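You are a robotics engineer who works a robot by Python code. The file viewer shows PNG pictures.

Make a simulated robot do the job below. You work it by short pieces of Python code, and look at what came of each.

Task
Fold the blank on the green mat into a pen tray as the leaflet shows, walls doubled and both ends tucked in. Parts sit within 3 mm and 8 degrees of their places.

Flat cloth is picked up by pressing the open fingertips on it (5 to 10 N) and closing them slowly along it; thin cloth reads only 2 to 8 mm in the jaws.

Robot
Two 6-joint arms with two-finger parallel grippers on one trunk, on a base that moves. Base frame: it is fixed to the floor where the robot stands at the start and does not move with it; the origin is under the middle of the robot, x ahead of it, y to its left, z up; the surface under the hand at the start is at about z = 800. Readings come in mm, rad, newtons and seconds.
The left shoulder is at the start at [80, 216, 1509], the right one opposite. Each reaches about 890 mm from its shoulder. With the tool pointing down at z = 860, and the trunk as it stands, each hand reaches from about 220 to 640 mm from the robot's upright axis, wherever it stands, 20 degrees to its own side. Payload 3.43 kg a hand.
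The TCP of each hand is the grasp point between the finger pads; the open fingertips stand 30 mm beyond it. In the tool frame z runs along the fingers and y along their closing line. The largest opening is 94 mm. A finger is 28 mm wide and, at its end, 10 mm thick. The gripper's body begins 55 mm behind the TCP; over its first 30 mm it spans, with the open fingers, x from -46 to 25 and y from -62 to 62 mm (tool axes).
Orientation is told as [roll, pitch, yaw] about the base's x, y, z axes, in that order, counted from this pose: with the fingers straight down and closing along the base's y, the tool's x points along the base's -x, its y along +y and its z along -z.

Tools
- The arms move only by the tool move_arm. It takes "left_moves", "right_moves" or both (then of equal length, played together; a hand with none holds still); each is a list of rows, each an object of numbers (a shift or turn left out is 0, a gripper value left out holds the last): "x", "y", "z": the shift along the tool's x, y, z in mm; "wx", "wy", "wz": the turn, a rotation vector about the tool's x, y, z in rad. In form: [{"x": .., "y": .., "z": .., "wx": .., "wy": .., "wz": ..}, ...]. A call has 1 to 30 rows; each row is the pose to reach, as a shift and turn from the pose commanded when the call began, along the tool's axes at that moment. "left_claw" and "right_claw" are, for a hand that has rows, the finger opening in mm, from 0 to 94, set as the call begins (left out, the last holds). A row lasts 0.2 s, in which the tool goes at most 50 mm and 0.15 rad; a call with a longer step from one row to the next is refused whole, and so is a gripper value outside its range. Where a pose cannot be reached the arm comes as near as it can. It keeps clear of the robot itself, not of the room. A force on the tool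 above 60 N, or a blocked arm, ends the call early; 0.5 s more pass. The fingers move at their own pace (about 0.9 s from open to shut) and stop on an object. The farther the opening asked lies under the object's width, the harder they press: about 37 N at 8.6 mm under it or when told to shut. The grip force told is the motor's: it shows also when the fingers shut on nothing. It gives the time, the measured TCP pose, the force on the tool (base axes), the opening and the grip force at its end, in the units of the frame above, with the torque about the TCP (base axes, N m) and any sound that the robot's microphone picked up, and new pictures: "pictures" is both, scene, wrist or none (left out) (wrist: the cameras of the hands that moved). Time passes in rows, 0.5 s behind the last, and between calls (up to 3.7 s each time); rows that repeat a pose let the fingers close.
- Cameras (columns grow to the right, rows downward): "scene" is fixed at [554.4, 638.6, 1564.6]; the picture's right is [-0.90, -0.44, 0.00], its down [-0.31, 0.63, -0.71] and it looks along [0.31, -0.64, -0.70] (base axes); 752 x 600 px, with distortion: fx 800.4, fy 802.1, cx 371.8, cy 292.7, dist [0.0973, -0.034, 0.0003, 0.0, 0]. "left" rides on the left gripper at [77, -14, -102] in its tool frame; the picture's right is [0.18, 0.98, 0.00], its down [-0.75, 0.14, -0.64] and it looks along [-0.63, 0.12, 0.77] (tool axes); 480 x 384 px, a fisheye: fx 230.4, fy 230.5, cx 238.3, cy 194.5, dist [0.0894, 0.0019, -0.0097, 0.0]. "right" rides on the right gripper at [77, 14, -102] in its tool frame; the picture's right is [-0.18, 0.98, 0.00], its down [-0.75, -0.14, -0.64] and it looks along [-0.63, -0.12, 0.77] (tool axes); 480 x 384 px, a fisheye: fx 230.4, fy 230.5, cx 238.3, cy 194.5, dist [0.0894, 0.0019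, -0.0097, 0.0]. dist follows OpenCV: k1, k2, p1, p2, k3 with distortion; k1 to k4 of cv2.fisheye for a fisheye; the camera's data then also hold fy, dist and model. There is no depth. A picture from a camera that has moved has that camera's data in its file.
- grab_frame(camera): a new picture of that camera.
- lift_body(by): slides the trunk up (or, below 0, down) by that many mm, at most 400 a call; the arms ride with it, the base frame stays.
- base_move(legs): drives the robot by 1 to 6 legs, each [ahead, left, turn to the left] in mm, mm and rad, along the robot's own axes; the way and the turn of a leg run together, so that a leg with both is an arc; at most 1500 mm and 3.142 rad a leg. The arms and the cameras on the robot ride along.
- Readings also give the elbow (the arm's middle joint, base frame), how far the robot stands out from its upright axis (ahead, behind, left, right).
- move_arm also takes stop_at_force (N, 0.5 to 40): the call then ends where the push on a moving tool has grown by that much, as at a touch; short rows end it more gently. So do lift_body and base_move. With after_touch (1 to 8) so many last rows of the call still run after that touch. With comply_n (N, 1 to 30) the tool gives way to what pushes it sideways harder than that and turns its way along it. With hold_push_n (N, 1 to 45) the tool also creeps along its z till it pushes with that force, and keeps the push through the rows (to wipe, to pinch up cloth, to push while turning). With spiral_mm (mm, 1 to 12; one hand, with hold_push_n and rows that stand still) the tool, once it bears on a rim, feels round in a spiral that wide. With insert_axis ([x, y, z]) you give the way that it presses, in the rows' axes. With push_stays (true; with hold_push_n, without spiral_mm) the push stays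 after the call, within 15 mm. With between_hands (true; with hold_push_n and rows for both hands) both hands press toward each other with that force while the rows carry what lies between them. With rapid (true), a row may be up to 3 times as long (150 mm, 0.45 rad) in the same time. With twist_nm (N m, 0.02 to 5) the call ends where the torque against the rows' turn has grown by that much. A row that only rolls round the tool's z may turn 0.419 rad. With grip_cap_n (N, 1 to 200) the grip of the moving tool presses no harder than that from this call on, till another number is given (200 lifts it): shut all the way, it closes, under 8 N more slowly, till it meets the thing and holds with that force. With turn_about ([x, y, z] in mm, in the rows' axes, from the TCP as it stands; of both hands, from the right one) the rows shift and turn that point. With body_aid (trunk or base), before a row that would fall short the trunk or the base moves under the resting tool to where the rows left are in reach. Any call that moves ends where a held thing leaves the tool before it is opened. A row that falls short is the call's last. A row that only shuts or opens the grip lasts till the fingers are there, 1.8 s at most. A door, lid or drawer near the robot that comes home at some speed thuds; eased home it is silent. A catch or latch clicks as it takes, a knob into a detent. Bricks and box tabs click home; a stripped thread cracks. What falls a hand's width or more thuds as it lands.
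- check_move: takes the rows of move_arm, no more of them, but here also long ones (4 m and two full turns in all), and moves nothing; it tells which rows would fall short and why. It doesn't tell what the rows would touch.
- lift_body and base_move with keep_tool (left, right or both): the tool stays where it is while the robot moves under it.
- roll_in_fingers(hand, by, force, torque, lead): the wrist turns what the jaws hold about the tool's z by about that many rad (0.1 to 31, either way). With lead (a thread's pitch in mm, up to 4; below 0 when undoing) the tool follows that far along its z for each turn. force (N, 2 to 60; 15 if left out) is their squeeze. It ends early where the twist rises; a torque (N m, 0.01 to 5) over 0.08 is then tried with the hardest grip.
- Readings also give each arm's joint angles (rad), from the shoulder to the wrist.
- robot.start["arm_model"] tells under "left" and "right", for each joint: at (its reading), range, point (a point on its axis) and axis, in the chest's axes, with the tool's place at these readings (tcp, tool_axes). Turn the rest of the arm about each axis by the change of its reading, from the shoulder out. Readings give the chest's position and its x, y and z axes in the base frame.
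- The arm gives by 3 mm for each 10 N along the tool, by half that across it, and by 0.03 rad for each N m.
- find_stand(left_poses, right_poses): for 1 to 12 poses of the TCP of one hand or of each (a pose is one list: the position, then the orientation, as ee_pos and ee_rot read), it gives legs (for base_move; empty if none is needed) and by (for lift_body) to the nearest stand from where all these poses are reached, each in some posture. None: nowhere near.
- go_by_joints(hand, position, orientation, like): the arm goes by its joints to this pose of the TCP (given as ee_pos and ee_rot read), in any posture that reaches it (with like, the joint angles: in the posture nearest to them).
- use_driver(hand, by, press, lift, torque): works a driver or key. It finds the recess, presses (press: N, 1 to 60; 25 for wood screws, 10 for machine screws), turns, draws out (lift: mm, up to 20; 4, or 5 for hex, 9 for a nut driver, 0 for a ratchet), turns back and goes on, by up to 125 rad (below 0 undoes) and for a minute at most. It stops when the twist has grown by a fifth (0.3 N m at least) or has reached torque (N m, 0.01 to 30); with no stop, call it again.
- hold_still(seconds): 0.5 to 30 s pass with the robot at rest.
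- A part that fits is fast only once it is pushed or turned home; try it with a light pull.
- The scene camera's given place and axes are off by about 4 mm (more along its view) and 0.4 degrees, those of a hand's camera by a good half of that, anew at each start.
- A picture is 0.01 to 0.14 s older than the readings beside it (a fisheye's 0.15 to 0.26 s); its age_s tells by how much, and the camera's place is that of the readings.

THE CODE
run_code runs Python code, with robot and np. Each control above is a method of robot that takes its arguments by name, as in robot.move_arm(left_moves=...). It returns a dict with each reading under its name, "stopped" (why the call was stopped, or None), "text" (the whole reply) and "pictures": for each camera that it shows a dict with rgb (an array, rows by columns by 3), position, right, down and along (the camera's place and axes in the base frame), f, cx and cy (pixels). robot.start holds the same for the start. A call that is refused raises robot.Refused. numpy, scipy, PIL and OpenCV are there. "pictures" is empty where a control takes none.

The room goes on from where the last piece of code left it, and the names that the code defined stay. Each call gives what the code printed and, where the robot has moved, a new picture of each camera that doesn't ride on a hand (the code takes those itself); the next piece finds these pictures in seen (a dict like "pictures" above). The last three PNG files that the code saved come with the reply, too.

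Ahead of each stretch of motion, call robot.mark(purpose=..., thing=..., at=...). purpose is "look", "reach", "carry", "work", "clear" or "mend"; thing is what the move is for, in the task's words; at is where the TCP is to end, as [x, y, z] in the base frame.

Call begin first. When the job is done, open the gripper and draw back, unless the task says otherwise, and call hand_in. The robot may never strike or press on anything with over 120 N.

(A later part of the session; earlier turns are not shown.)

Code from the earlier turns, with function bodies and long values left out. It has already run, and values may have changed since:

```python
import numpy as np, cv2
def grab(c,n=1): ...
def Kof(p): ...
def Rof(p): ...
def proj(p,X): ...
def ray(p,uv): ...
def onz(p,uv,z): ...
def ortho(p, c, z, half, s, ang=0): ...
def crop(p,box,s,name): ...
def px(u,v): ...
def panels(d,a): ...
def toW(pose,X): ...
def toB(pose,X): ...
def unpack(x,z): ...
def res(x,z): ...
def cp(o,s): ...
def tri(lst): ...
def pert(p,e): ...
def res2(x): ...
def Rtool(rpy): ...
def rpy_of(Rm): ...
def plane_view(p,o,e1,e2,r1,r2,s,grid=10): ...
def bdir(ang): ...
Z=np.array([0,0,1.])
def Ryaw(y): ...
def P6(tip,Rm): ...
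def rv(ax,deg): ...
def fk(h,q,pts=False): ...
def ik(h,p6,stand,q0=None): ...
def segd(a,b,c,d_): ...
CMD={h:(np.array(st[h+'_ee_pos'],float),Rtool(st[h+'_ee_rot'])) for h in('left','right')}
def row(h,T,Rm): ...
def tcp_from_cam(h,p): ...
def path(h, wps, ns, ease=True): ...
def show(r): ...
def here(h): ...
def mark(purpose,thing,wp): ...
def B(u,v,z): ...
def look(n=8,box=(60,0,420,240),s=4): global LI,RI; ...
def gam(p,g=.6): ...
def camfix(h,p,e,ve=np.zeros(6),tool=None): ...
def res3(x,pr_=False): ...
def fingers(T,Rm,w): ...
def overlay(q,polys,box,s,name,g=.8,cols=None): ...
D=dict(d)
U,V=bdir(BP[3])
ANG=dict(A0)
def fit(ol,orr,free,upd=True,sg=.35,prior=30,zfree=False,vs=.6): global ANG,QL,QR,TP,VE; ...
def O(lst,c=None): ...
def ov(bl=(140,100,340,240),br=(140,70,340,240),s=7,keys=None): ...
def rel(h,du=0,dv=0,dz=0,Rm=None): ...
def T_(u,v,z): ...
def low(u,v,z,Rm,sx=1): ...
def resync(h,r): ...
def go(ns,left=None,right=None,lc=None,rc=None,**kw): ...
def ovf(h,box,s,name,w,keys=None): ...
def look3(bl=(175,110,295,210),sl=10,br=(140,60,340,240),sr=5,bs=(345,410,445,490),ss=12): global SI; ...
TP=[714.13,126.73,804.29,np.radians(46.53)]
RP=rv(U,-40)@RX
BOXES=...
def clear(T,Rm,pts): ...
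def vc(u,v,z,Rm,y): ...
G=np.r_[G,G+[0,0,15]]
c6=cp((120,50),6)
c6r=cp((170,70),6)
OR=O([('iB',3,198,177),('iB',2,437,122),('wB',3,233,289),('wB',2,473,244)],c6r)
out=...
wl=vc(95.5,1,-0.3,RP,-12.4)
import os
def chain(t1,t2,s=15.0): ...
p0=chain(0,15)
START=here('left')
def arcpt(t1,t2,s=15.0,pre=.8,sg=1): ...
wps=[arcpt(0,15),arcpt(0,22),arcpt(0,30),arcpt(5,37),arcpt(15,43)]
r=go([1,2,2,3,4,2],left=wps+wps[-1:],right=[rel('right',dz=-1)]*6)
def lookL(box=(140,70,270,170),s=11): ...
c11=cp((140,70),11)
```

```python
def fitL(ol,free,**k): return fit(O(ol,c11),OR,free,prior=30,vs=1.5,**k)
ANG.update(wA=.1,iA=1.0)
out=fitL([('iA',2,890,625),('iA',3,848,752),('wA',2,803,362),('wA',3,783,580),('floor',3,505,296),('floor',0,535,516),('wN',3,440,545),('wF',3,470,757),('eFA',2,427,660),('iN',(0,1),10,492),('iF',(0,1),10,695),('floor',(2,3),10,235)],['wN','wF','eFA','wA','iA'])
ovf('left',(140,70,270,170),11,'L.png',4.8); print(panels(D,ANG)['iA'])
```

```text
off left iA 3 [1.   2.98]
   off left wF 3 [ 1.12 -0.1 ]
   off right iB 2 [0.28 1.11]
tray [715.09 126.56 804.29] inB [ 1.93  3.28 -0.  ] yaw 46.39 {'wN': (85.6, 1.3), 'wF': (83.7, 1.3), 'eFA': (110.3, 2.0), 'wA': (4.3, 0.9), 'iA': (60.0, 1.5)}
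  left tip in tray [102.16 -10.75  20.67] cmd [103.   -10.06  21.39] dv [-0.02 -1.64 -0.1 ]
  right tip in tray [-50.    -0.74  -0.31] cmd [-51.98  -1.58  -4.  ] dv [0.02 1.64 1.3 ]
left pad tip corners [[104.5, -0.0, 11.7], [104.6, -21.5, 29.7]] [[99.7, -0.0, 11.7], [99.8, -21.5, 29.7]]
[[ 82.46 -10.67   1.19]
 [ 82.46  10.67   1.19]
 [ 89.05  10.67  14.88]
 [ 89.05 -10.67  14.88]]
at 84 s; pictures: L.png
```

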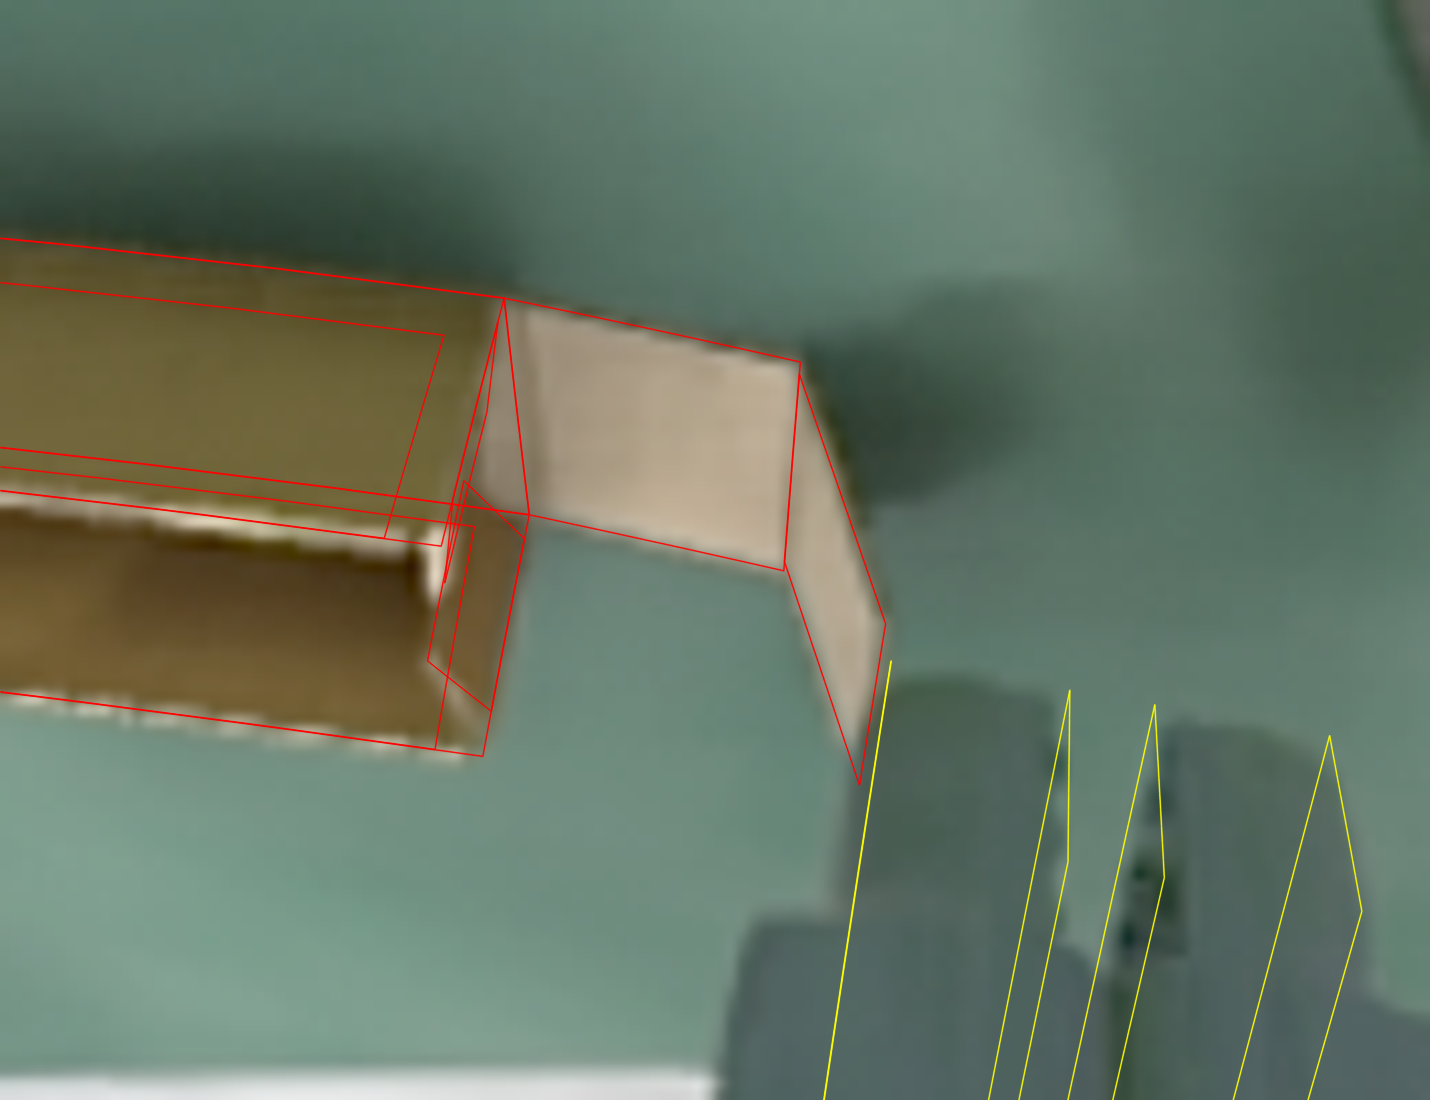

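```python
CMD['left']=(out['left'],RP)
def cn(x,z,v=1,y=-12.4): return vc(66.6+x,v,z,RP,y)
pts=[chain(12,62)+[.7,-3.0],chain(24,66)+[.7,-3.0],chain(36,71,12)+[.5,0],chain(50,77,12)+[.3,-.3]]
print(np.array(pts))
wps=[cn(*p) for p in pts]
mark('work','left end wall',wps[-1])
r=go([3,4,4,4,2],left=wps+wps[-1:])
lookL((160,60,290,160)); c11=cp((160,60),11)
```

```text
[[20.39 14.72]
 [15.23 18.47]
 [ 9.85 20.82]
 [ 3.3  21.46]]
t 87.8 stopped None []
  left tipB [84.03 -7.67 29.74] cmd [84.21 -6.94 30.47] F [-0.2, -0.3, 0.0] w 4.8 g 0.0
  right tipB [-49.71   2.14  -0.49] cmd [-50.06   2.06  -4.  ] F [-0.4, -0.8, 3.5] w 0.2 g 26.3
 cam-tip left [84.57 -7.93 31.28] rot err [ 0.14 -0.05  0.  ]
 cam-tip right [-49.15   1.68  -1.67] rot err [ 0.01 -0.05 -0.04]
at 88 s; pictures: scene, L.png
```

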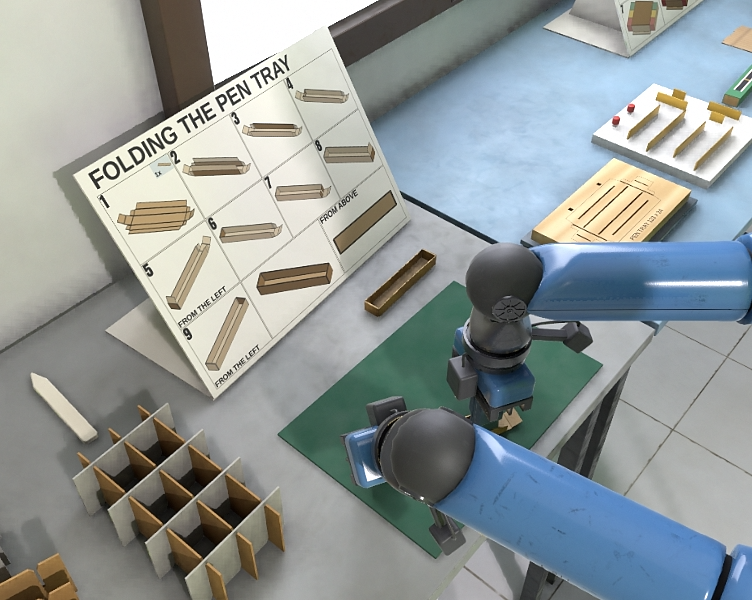

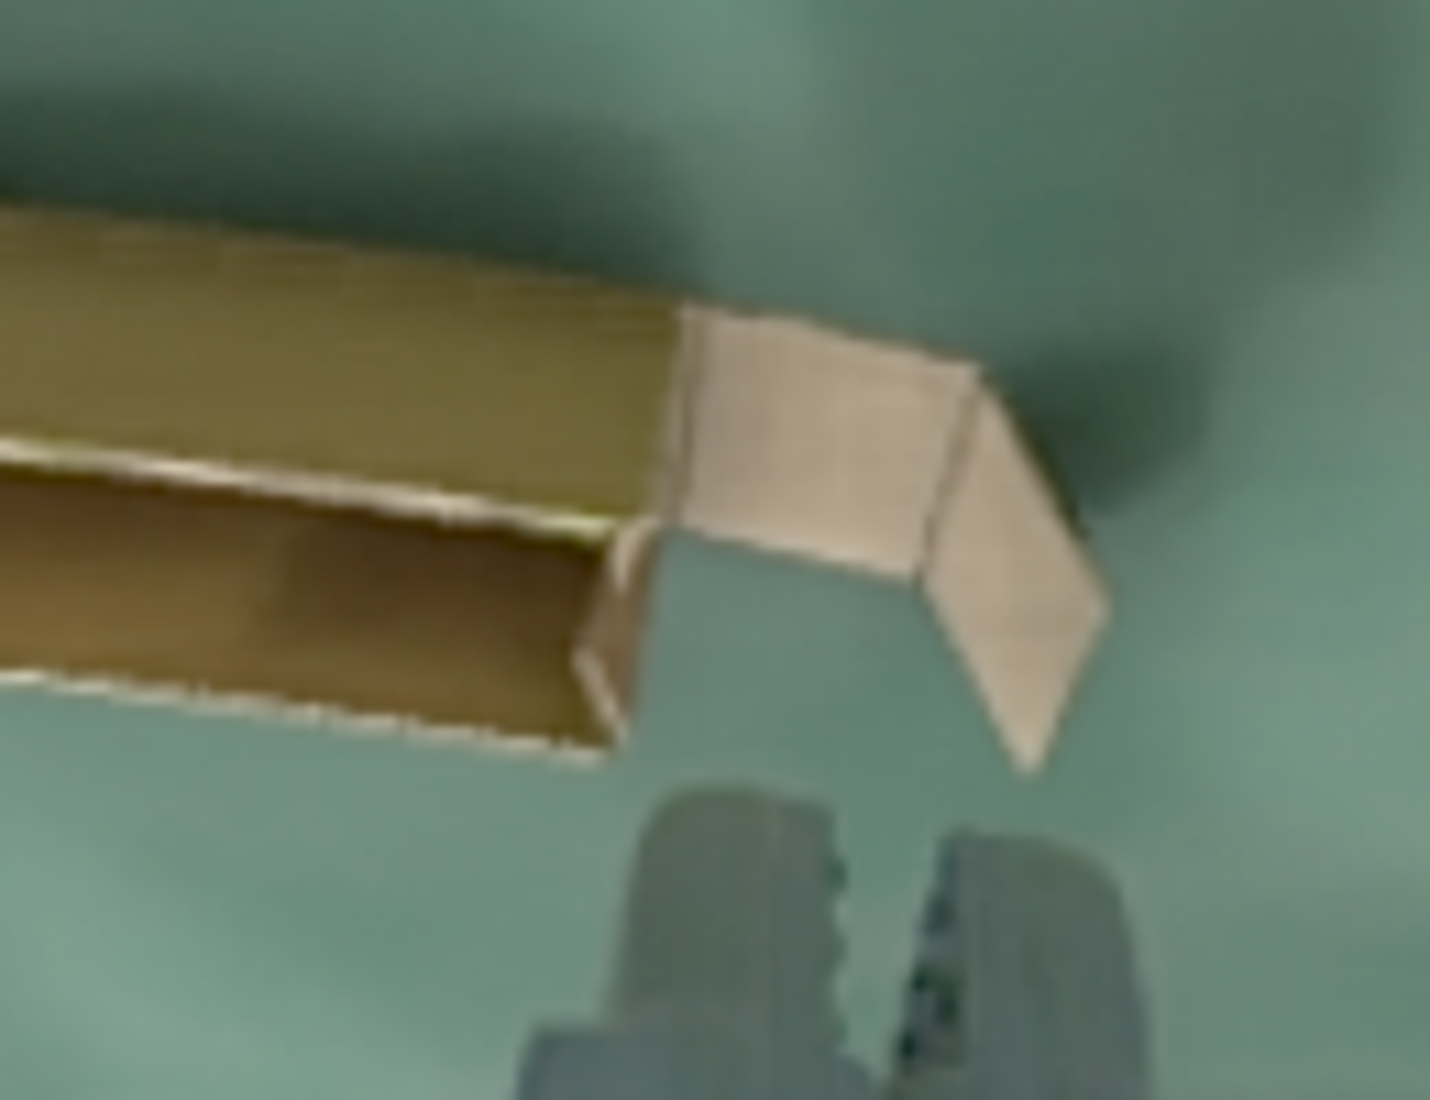

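```python
out=fitL([('iA',2,1113,607),('iA',3,1028,782),('wA',2,980,365),('wA',3,918,585),('floor',3,692,302),('floor',0,668,528),('wF',3,610,762),('eFA',2,577,655),('iN',(0,1),10,447),('iF',(0,1),10,675),('floor',(2,3),10,200)],['wN','wF','eFA','wA','iA'])
print(panels(D,ANG)['iA'])
CMD['left']=(out['left'],RP)
wps=[cn(26,17),cn(28.5,11),cn(27,0)]
mark('mend','left end wall',wps[-1])
r=go([3,1,2],left=wps)
wps=[cn(24.5,0),cn(20,4.6),cn(15.2,8.2),cn(11,12)]
mark('work','left end wall',wps[-1])
r=go([2,5,5,5,2],left=wps+wps[-1:])
lookL((160,60,290,160))
```

```text
off left wF 3 [ 1.16 -0.23]
tray [714.52 126.79 804.3 ] inB [ 1.7   3.85 -0.  ] yaw 46.85 {'wN': (85.6, 1.6), 'wF': (85.0, 1.4), 'eFA': (113.4, 2.0), 'wA': (3.5, 0.9), 'iA': (53.2, 1.4)}
  left tip in tray [ 81.94 -12.91  30.03] cmd [ 82.5  -10.89  30.47] dv [ 0.13 -1.37 -1.25]
  right tip in tray [-49.94  -1.08  -0.41] cmd [-51.76  -1.72  -4.  ] dv [-0.12  1.37  1.26]
[[ 82.47 -10.67   0.98]
 [ 82.47  10.67   0.98]
 [ 90.82  10.67  13.69]
 [ 90.82 -10.67  13.69]]
t 89.6 stopped None []
  left tipB [107.62  -4.58   7.14] cmd [107.68  -5.78   9.01] F [-0.1, -0.4, -0.5] w 4.8 g 0.1
  right tipB [-49.41   2.83  -0.79] cmd [-50.06   2.06  -4.  ] F [-0.4, 0.1, 3.3] w 0.2 g 26.7
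t 93.5 stopped None []
  left tipB [93.68 -4.64 19.84] cmd [91.68 -5.8  21.01] F [0.0, 1.3, 0.2] w 4.8 g 0.0
  right tipB [-49.34   2.9   -0.79] cmd [-50.06   2.06  -4.  ] F [-1.4, 0.6, 3.3] w 0.2 g 26.4
 cam-tip left [93.73 -3.04 21.61] rot err [ 0.14 -0.07 -0.12]
 cam-tip right [-48.86   1.85   0.29] rot err [-0.01 -0.18 -0.02]
at 94 s; pictures: scene, L.png
```

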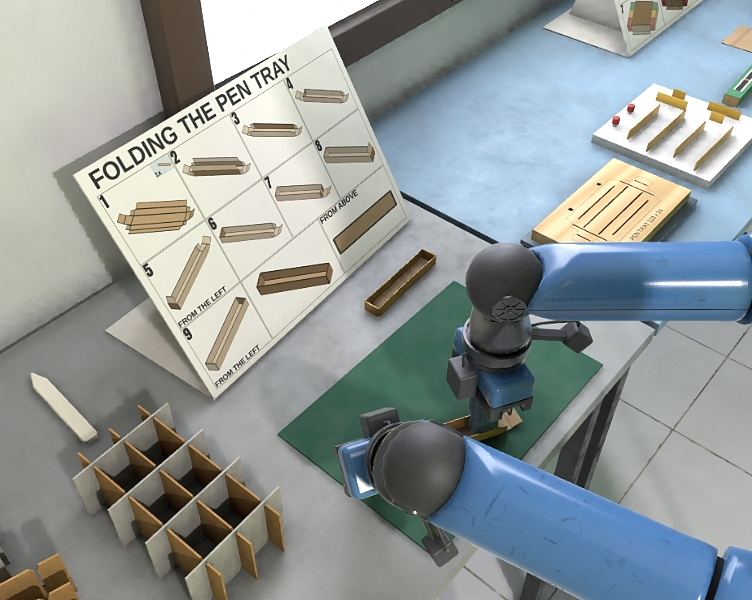

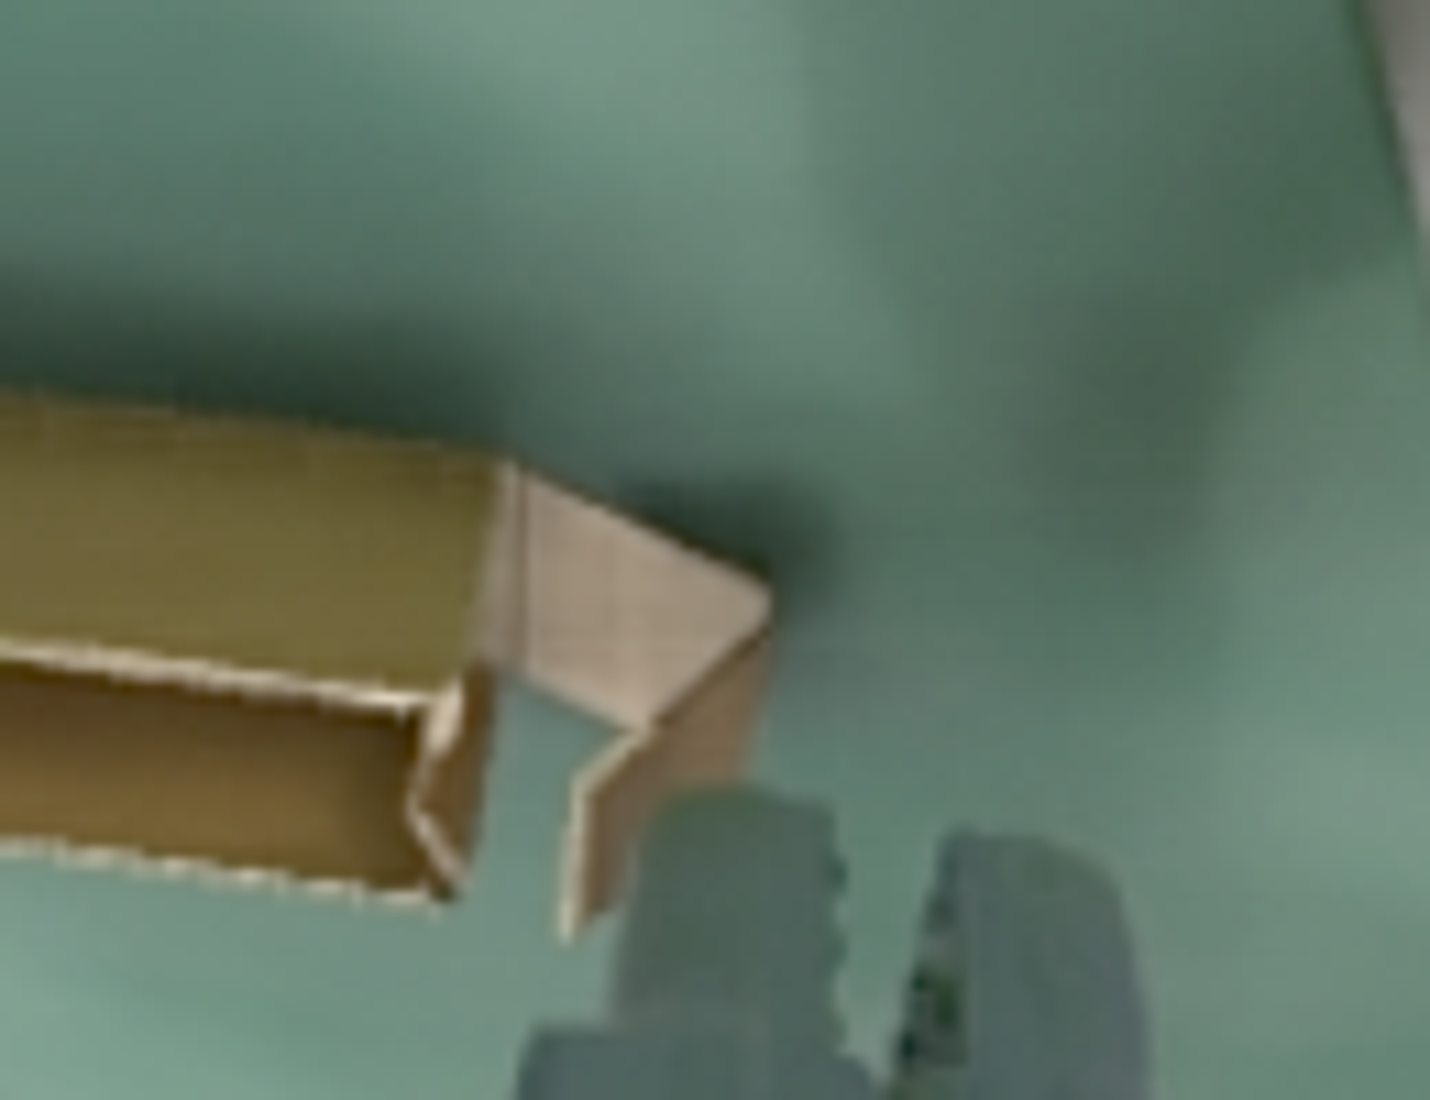

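```python
look3(bl=(160,60,290,160),sl=11)
print(OR)
print(BOXES,G)
```

```text
cam-tip left [93.73 -3.04 21.61] rot err [ 0.14 -0.07 -0.12]
 cam-tip right [-48.86   1.85   0.29] rot err [-0.01 -0.18 -0.02]
[('iB', 3, [202.58333333333334, 99.08333333333333]), ('iB', 2, [242.41666666666669, 89.91666666666667]), ('wB', 3, [208.41666666666666, 117.75]), ('wB', 2, [248.41666666666669, 110.25])]
{'fing': ([-14, -31, -55], [14, 31, 30]), 'body': ([-46, -62, -135], [27, 62, -55]), 'cam': ([30, -40, -145], [110, 12, -88]), 'wrist': ([-46, -46, -250], [46, 46, -135])} [[808.83 316.62 872.  ]
 [825.79 290.51 872.  ]
 [817.65 353.1  872.  ]
 [826.24 390.38 872.  ]
 [878.61 278.85 872.  ]
 [810.75 319.05 872.  ]
 [826.82 292.97 872.  ]
 [808.83 316.62 887.  ]
 [825.79 290.51 887.  ]
 [817.65 353.1  887.  ]
 [826.24 390.38 887.  ]
 [878.61 278.85 887.  ]
 [810.75 319.05 887.  ]
 [826.82 292.97 887.  ]]
at 94 s; pictures: L.png, R.png, S.png
```

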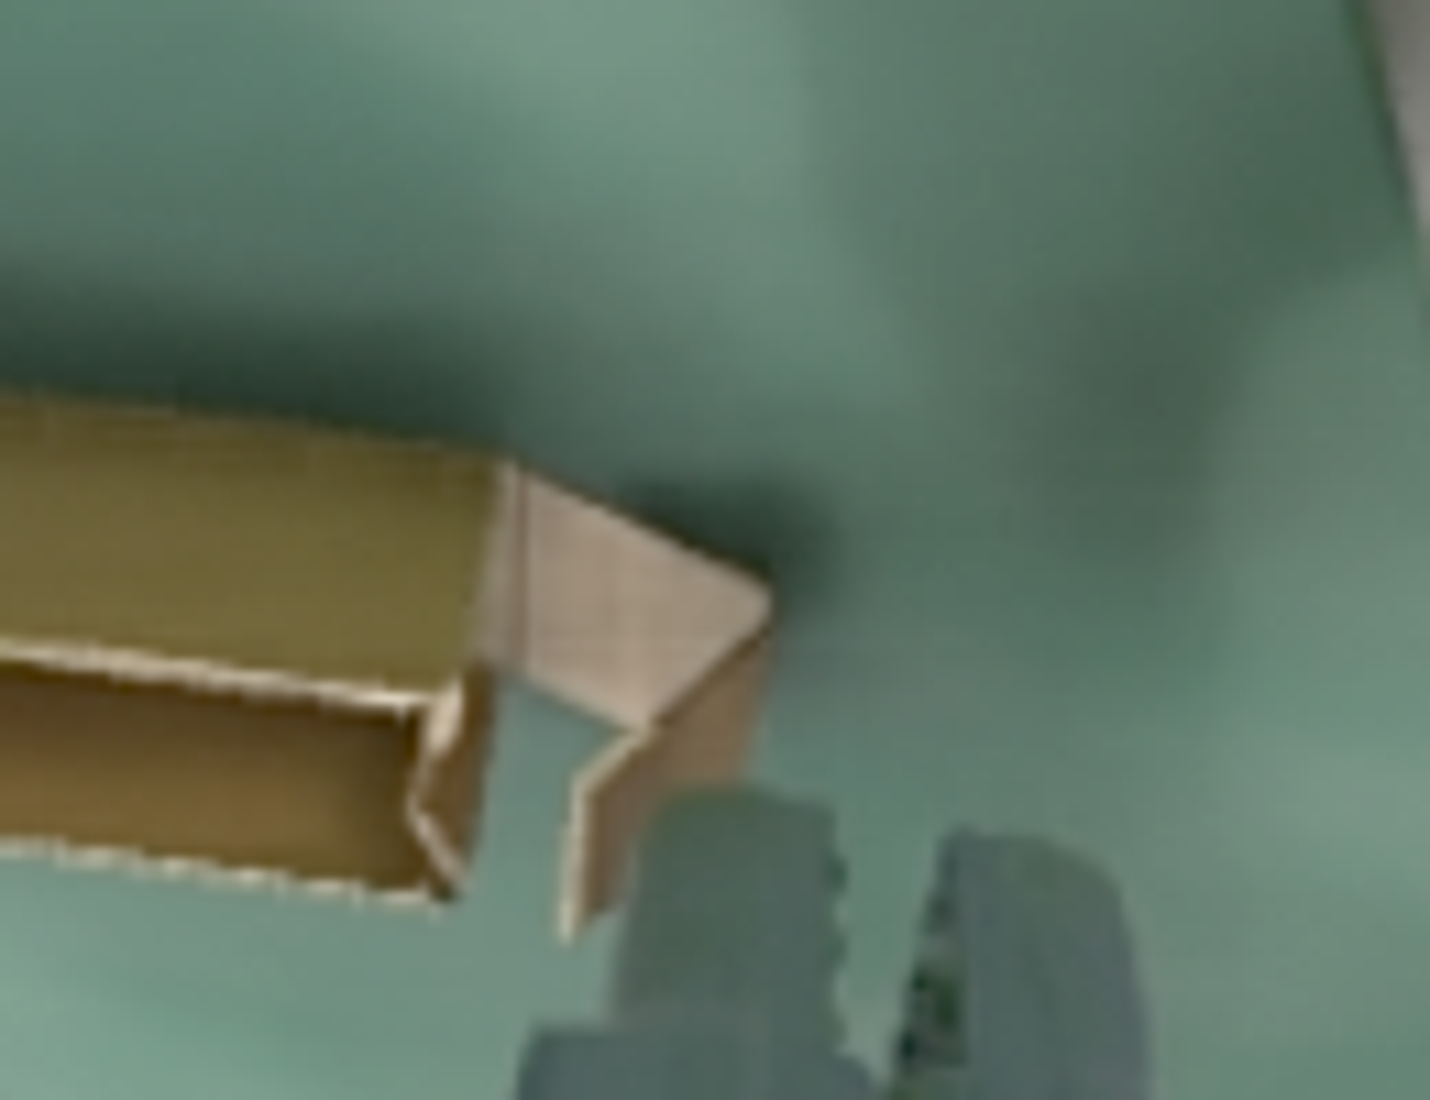

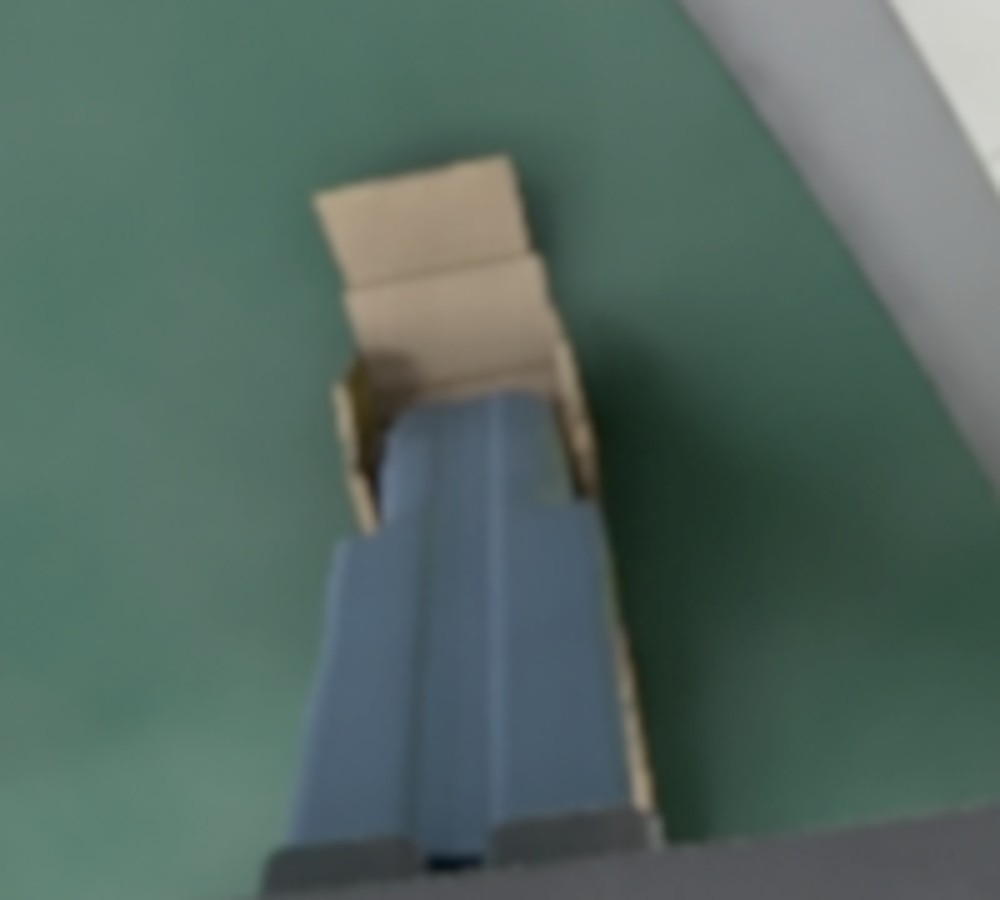

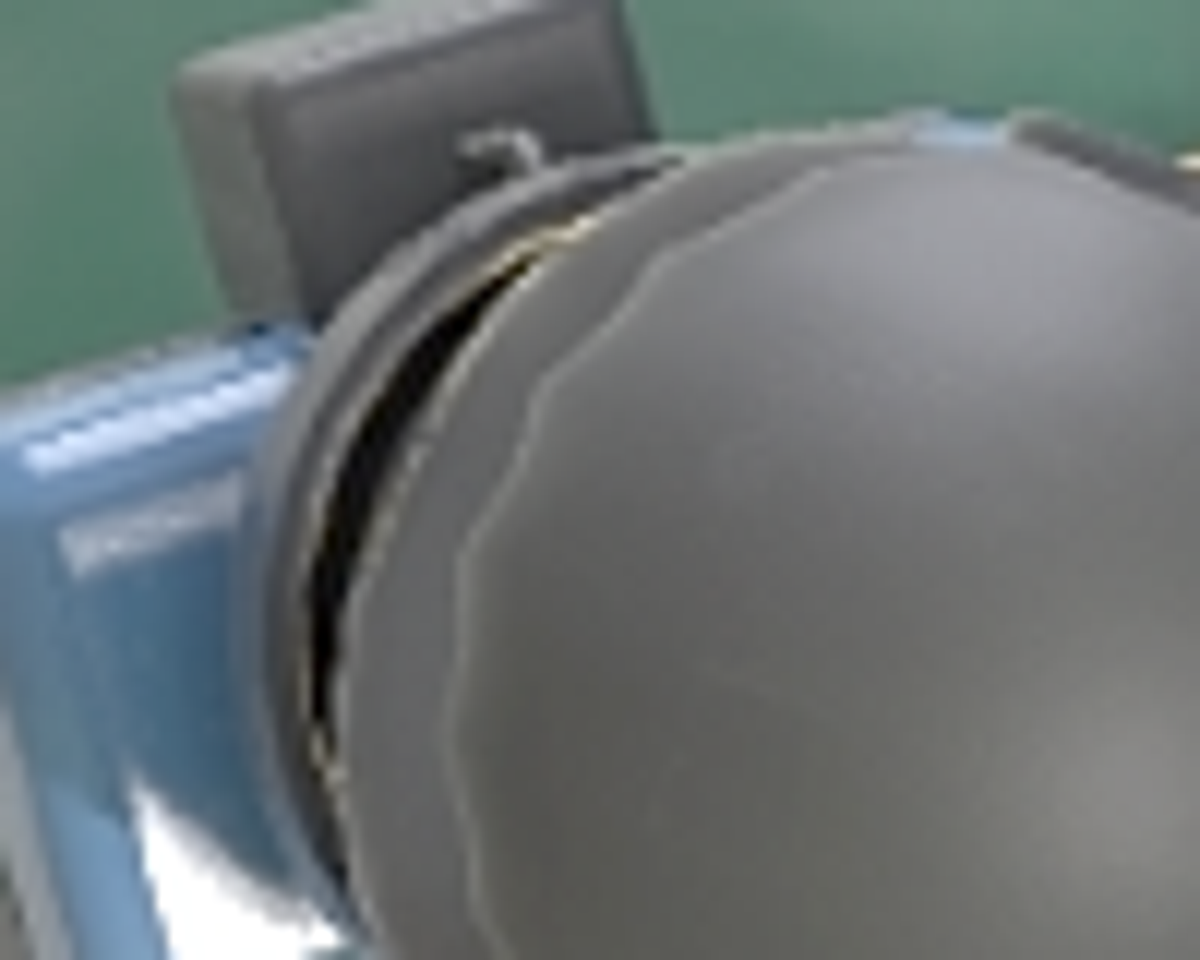

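```python
c11=cp((160,60),11)
ol=[('floor',3,512,457),('floor',0,512,672),('wA',2,772,597),('iA',2,580,780),('iA',3,565,942),('wN',3,445,703),('wF',3,445,905),('eFA',2,412,805),('iN',(0,1),10,643),('iF',(0,1),10,845),('floor',(2,3),10,387)]
TP0=list(TP);ANG0=dict(ANG)
out=fitL(ol,['wA','iA','wN','wF','eFA'])
ovf('left',(160,60,290,160),11,'L.png',4.8)
```

```text
off left wF 3 [ 1.47 -0.07]
tray [714.46 127.74 804.3 ] inB [2.36 4.54 0.  ] yaw 46.98 {'wA': (18.8, 0.9), 'iA': (104.9, 1.1), 'wN': (84.3, 1.4), 'wF': (86.0, 1.4), 'eFA': (111.6, 2.2)}
  left tip in tray [90.19 -9.31 20.59] cmd [ 89.28 -10.66  21.01] dv [ 0.24 -1.8  -1.02]
  right tip in tray [-50.08  -1.12   0.22] cmd [-52.43  -2.3   -4.  ] dv [-0.24  1.79 -0.07]
left pad tip corners [[92.6, 1.4, 11.6], [92.6, -20.0, 29.6]] [[87.8, 1.4, 11.6], [87.8, -20.0, 29.6]]
at 94 s; pictures: L.png
```

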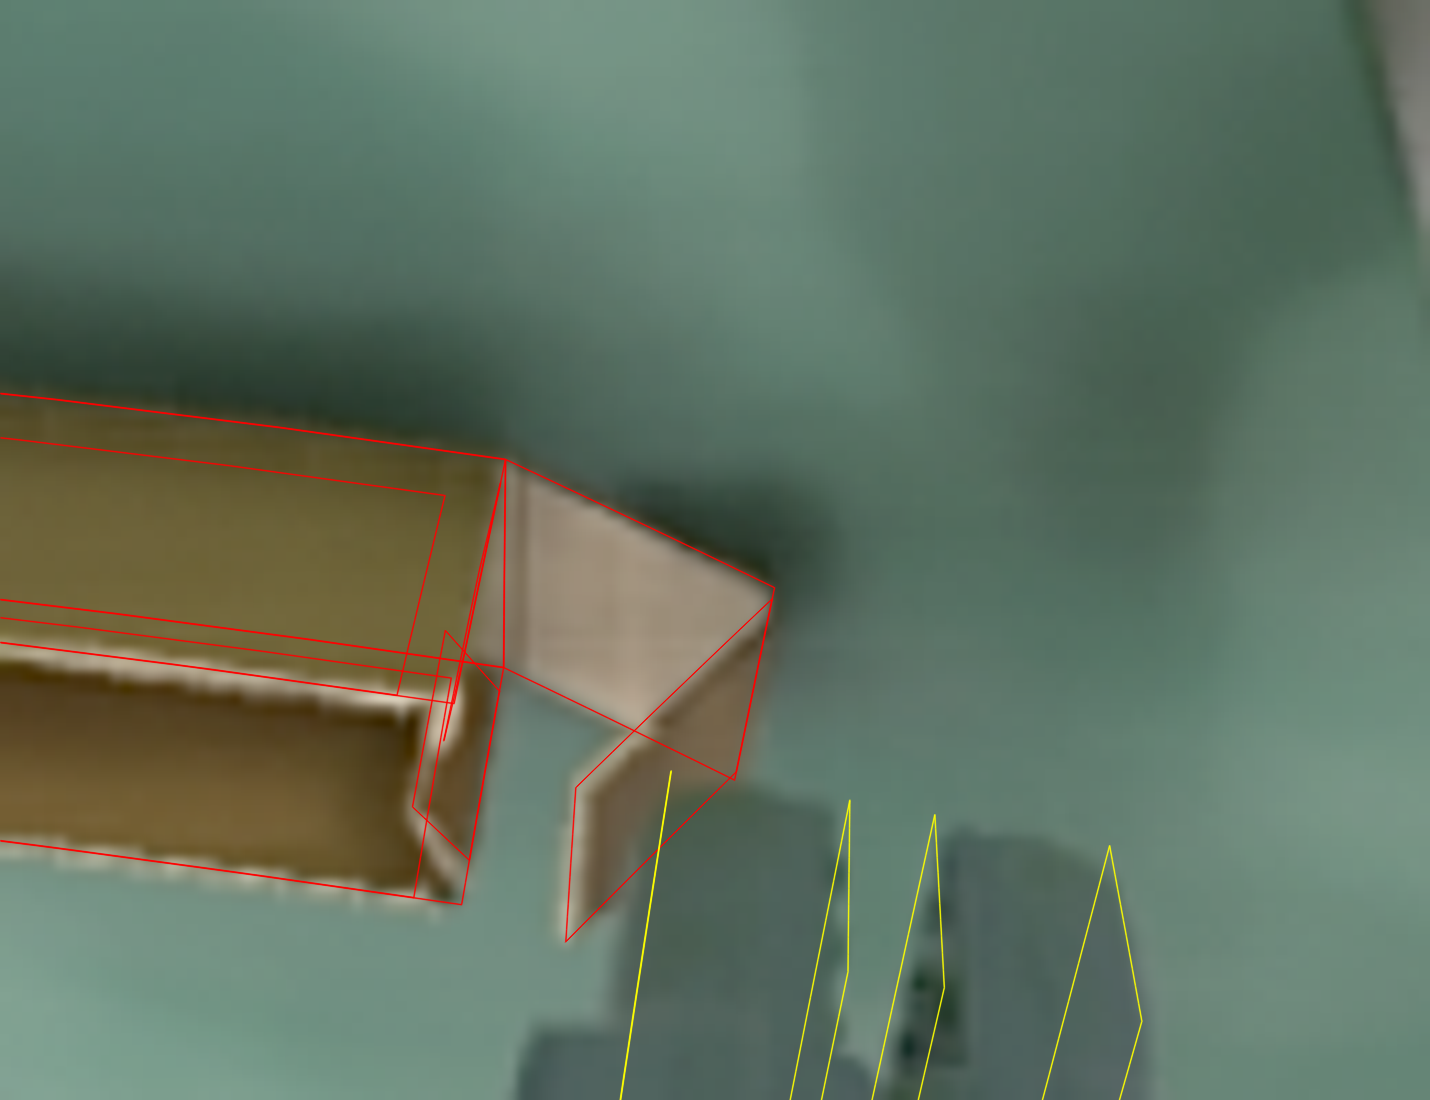

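```python
TP=list(TP0)
w=[cn(17,10),cn(18.3,3),cn(17.6,-0.8),cn(15.8,-0.8),cn(15.8,-0.8)]
mark('reach','left end wall',w[-1])
r=go([2,2,2,2,2],left=w)
lookL((160,60,290,160),11)
```

```text
t 95.6 stopped None []
  left tipB [97.57 -4.15  7.7 ] cmd [96.48 -5.79  8.21] F [0.9, 1.5, -0.6] w 4.5 g 0.0
  right tipB [-49.47   2.81  -0.79] cmd [-50.06   2.06  -4.  ] F [-0.5, -1.2, 2.5] w 0.2 g 26.9
 cam-tip left [98.28 -2.42  8.69] rot err [-0.03 -0.06 -0.14]
 cam-tip right [-49.08   1.84   0.31] rot err [ 0.01 -0.12 -0.  ]
at 96 s; pictures: scene, L.png
```

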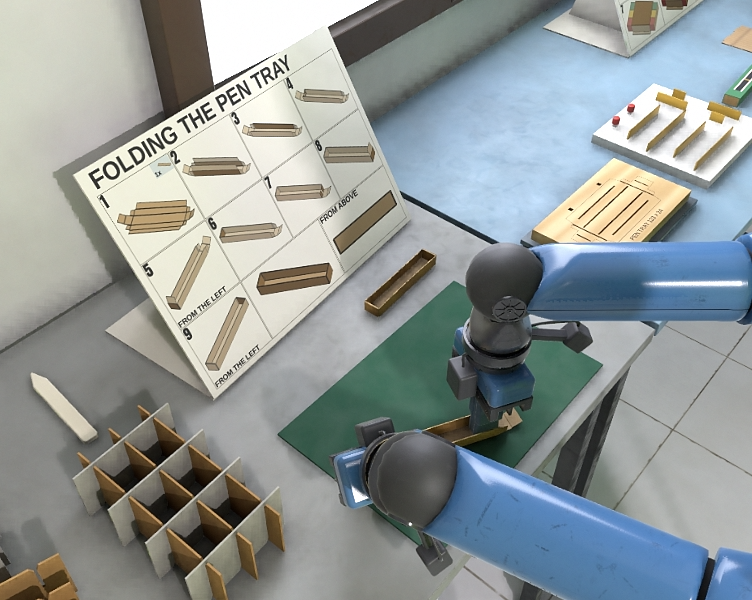

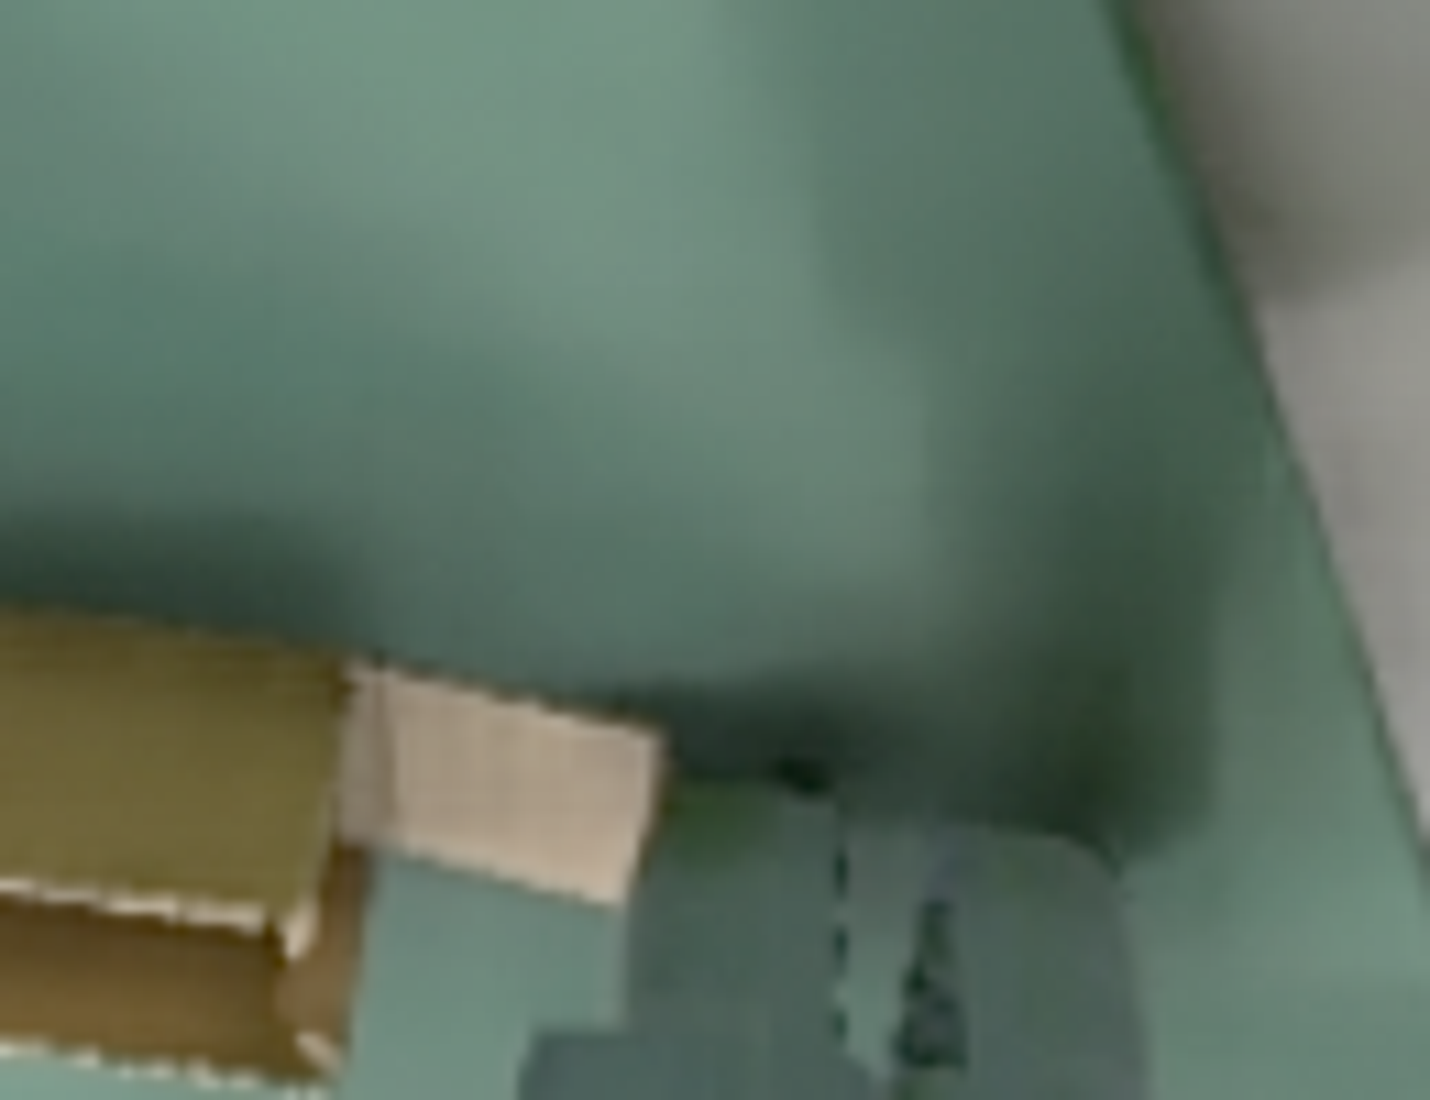

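```python
lookL((170,100,270,175),14)
crop(gam(LI,.45),(205,115,245,150),32,'R.png')
```

```text
cam-tip left [98.28 -2.42  8.69] rot err [-0.03 -0.06 -0.14]
 cam-tip right [-49.08   1.84   0.31] rot err [ 0.01 -0.12 -0.  ]
at 96 s; pictures: L.png, R.png
```

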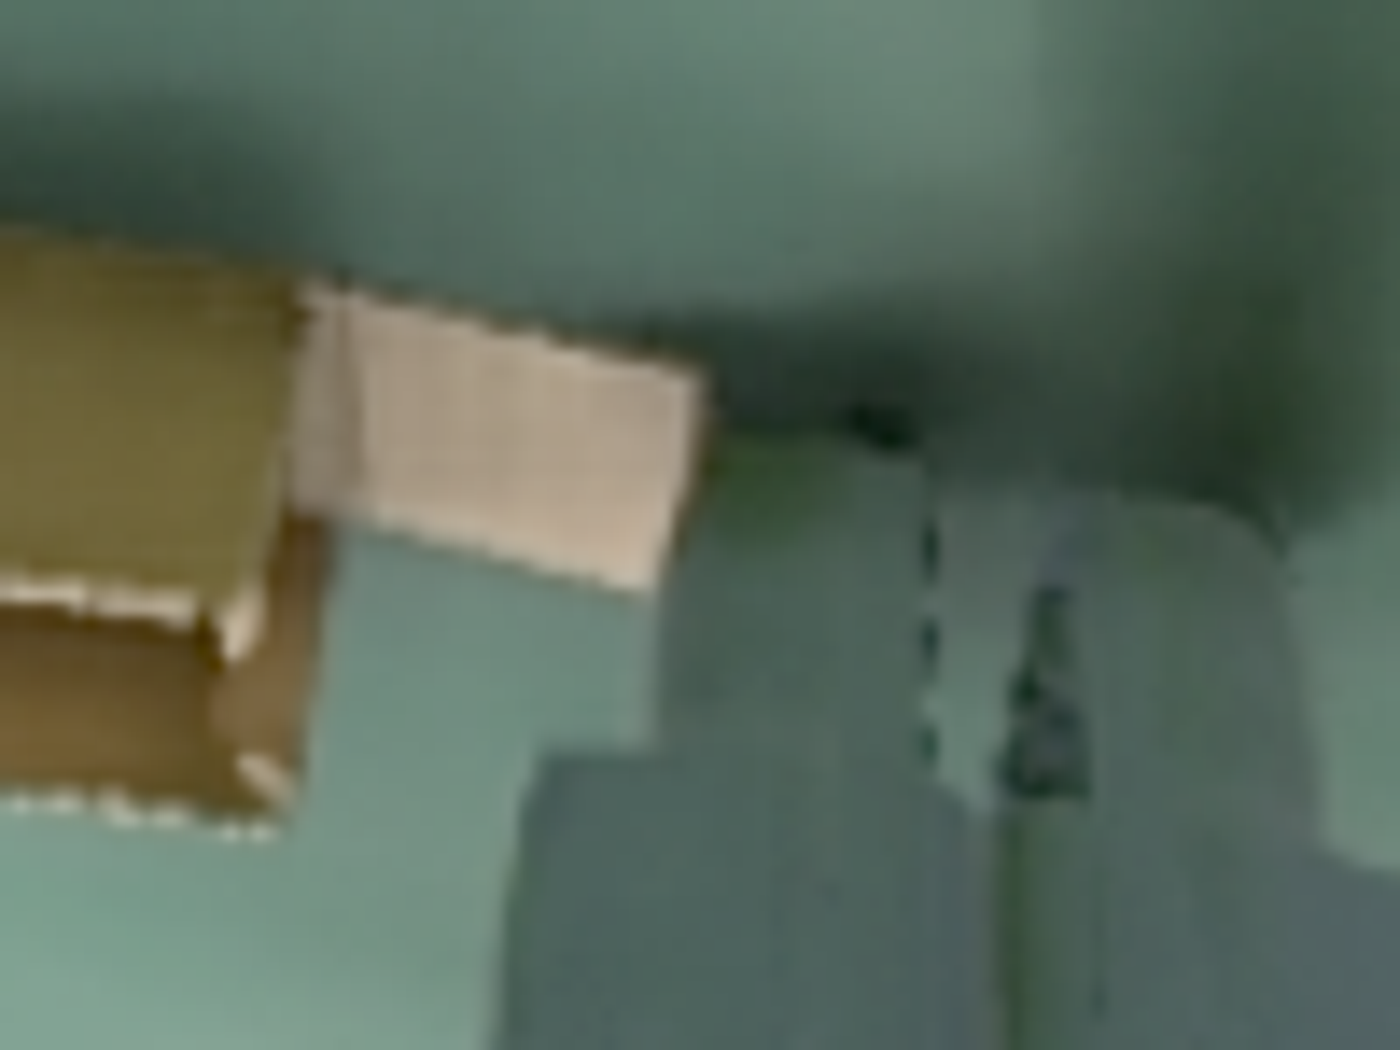

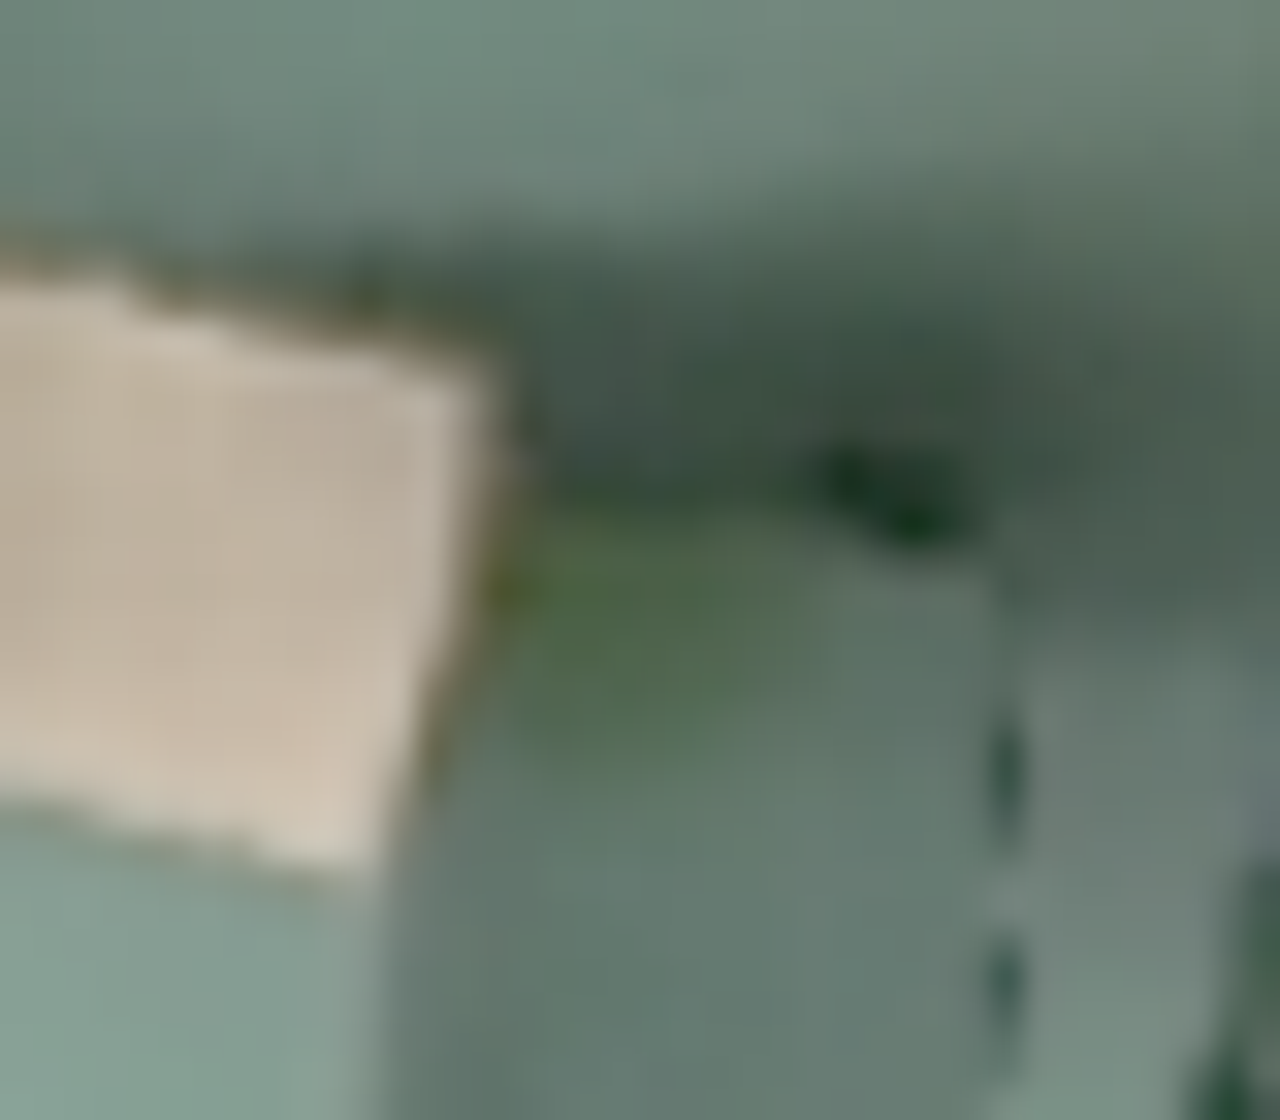

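```python
def arc(t,dz=0): t=np.radians(t); return cn(15.9*np.cos(t)-0.1,15.9*np.sin(t)-1.0+dz)
w=[arc(t) for t in (10,18,26,34,42)]+[arc(50,-.5),arc(50,-.5)]
mark('work','left end wall',w[-1])
r=go([1,1,1,1,1,1,2],left=w)
lookL((160,60,290,160),11)
```

```text
t 97.3 stopped None []
  left tipB [91.6  -4.41 18.32] cmd [90.8  -5.8  19.69] F [0.1, -0.2, 0.2] w 4.7 g 0.0
  right tipB [-49.58   2.81  -0.79] cmd [-50.06   2.06  -4.  ] F [-0.1, -0.3, 2.4] w 0.2 g 27.2
 cam-tip left [92.6  -4.38 19.09] rot err [ 0.11 -0.02 -0.09]
 cam-tip right [-49.05   1.83   0.26] rot err [-0.01 -0.16 -0.01]
at 97 s; pictures: scene, L.png
```

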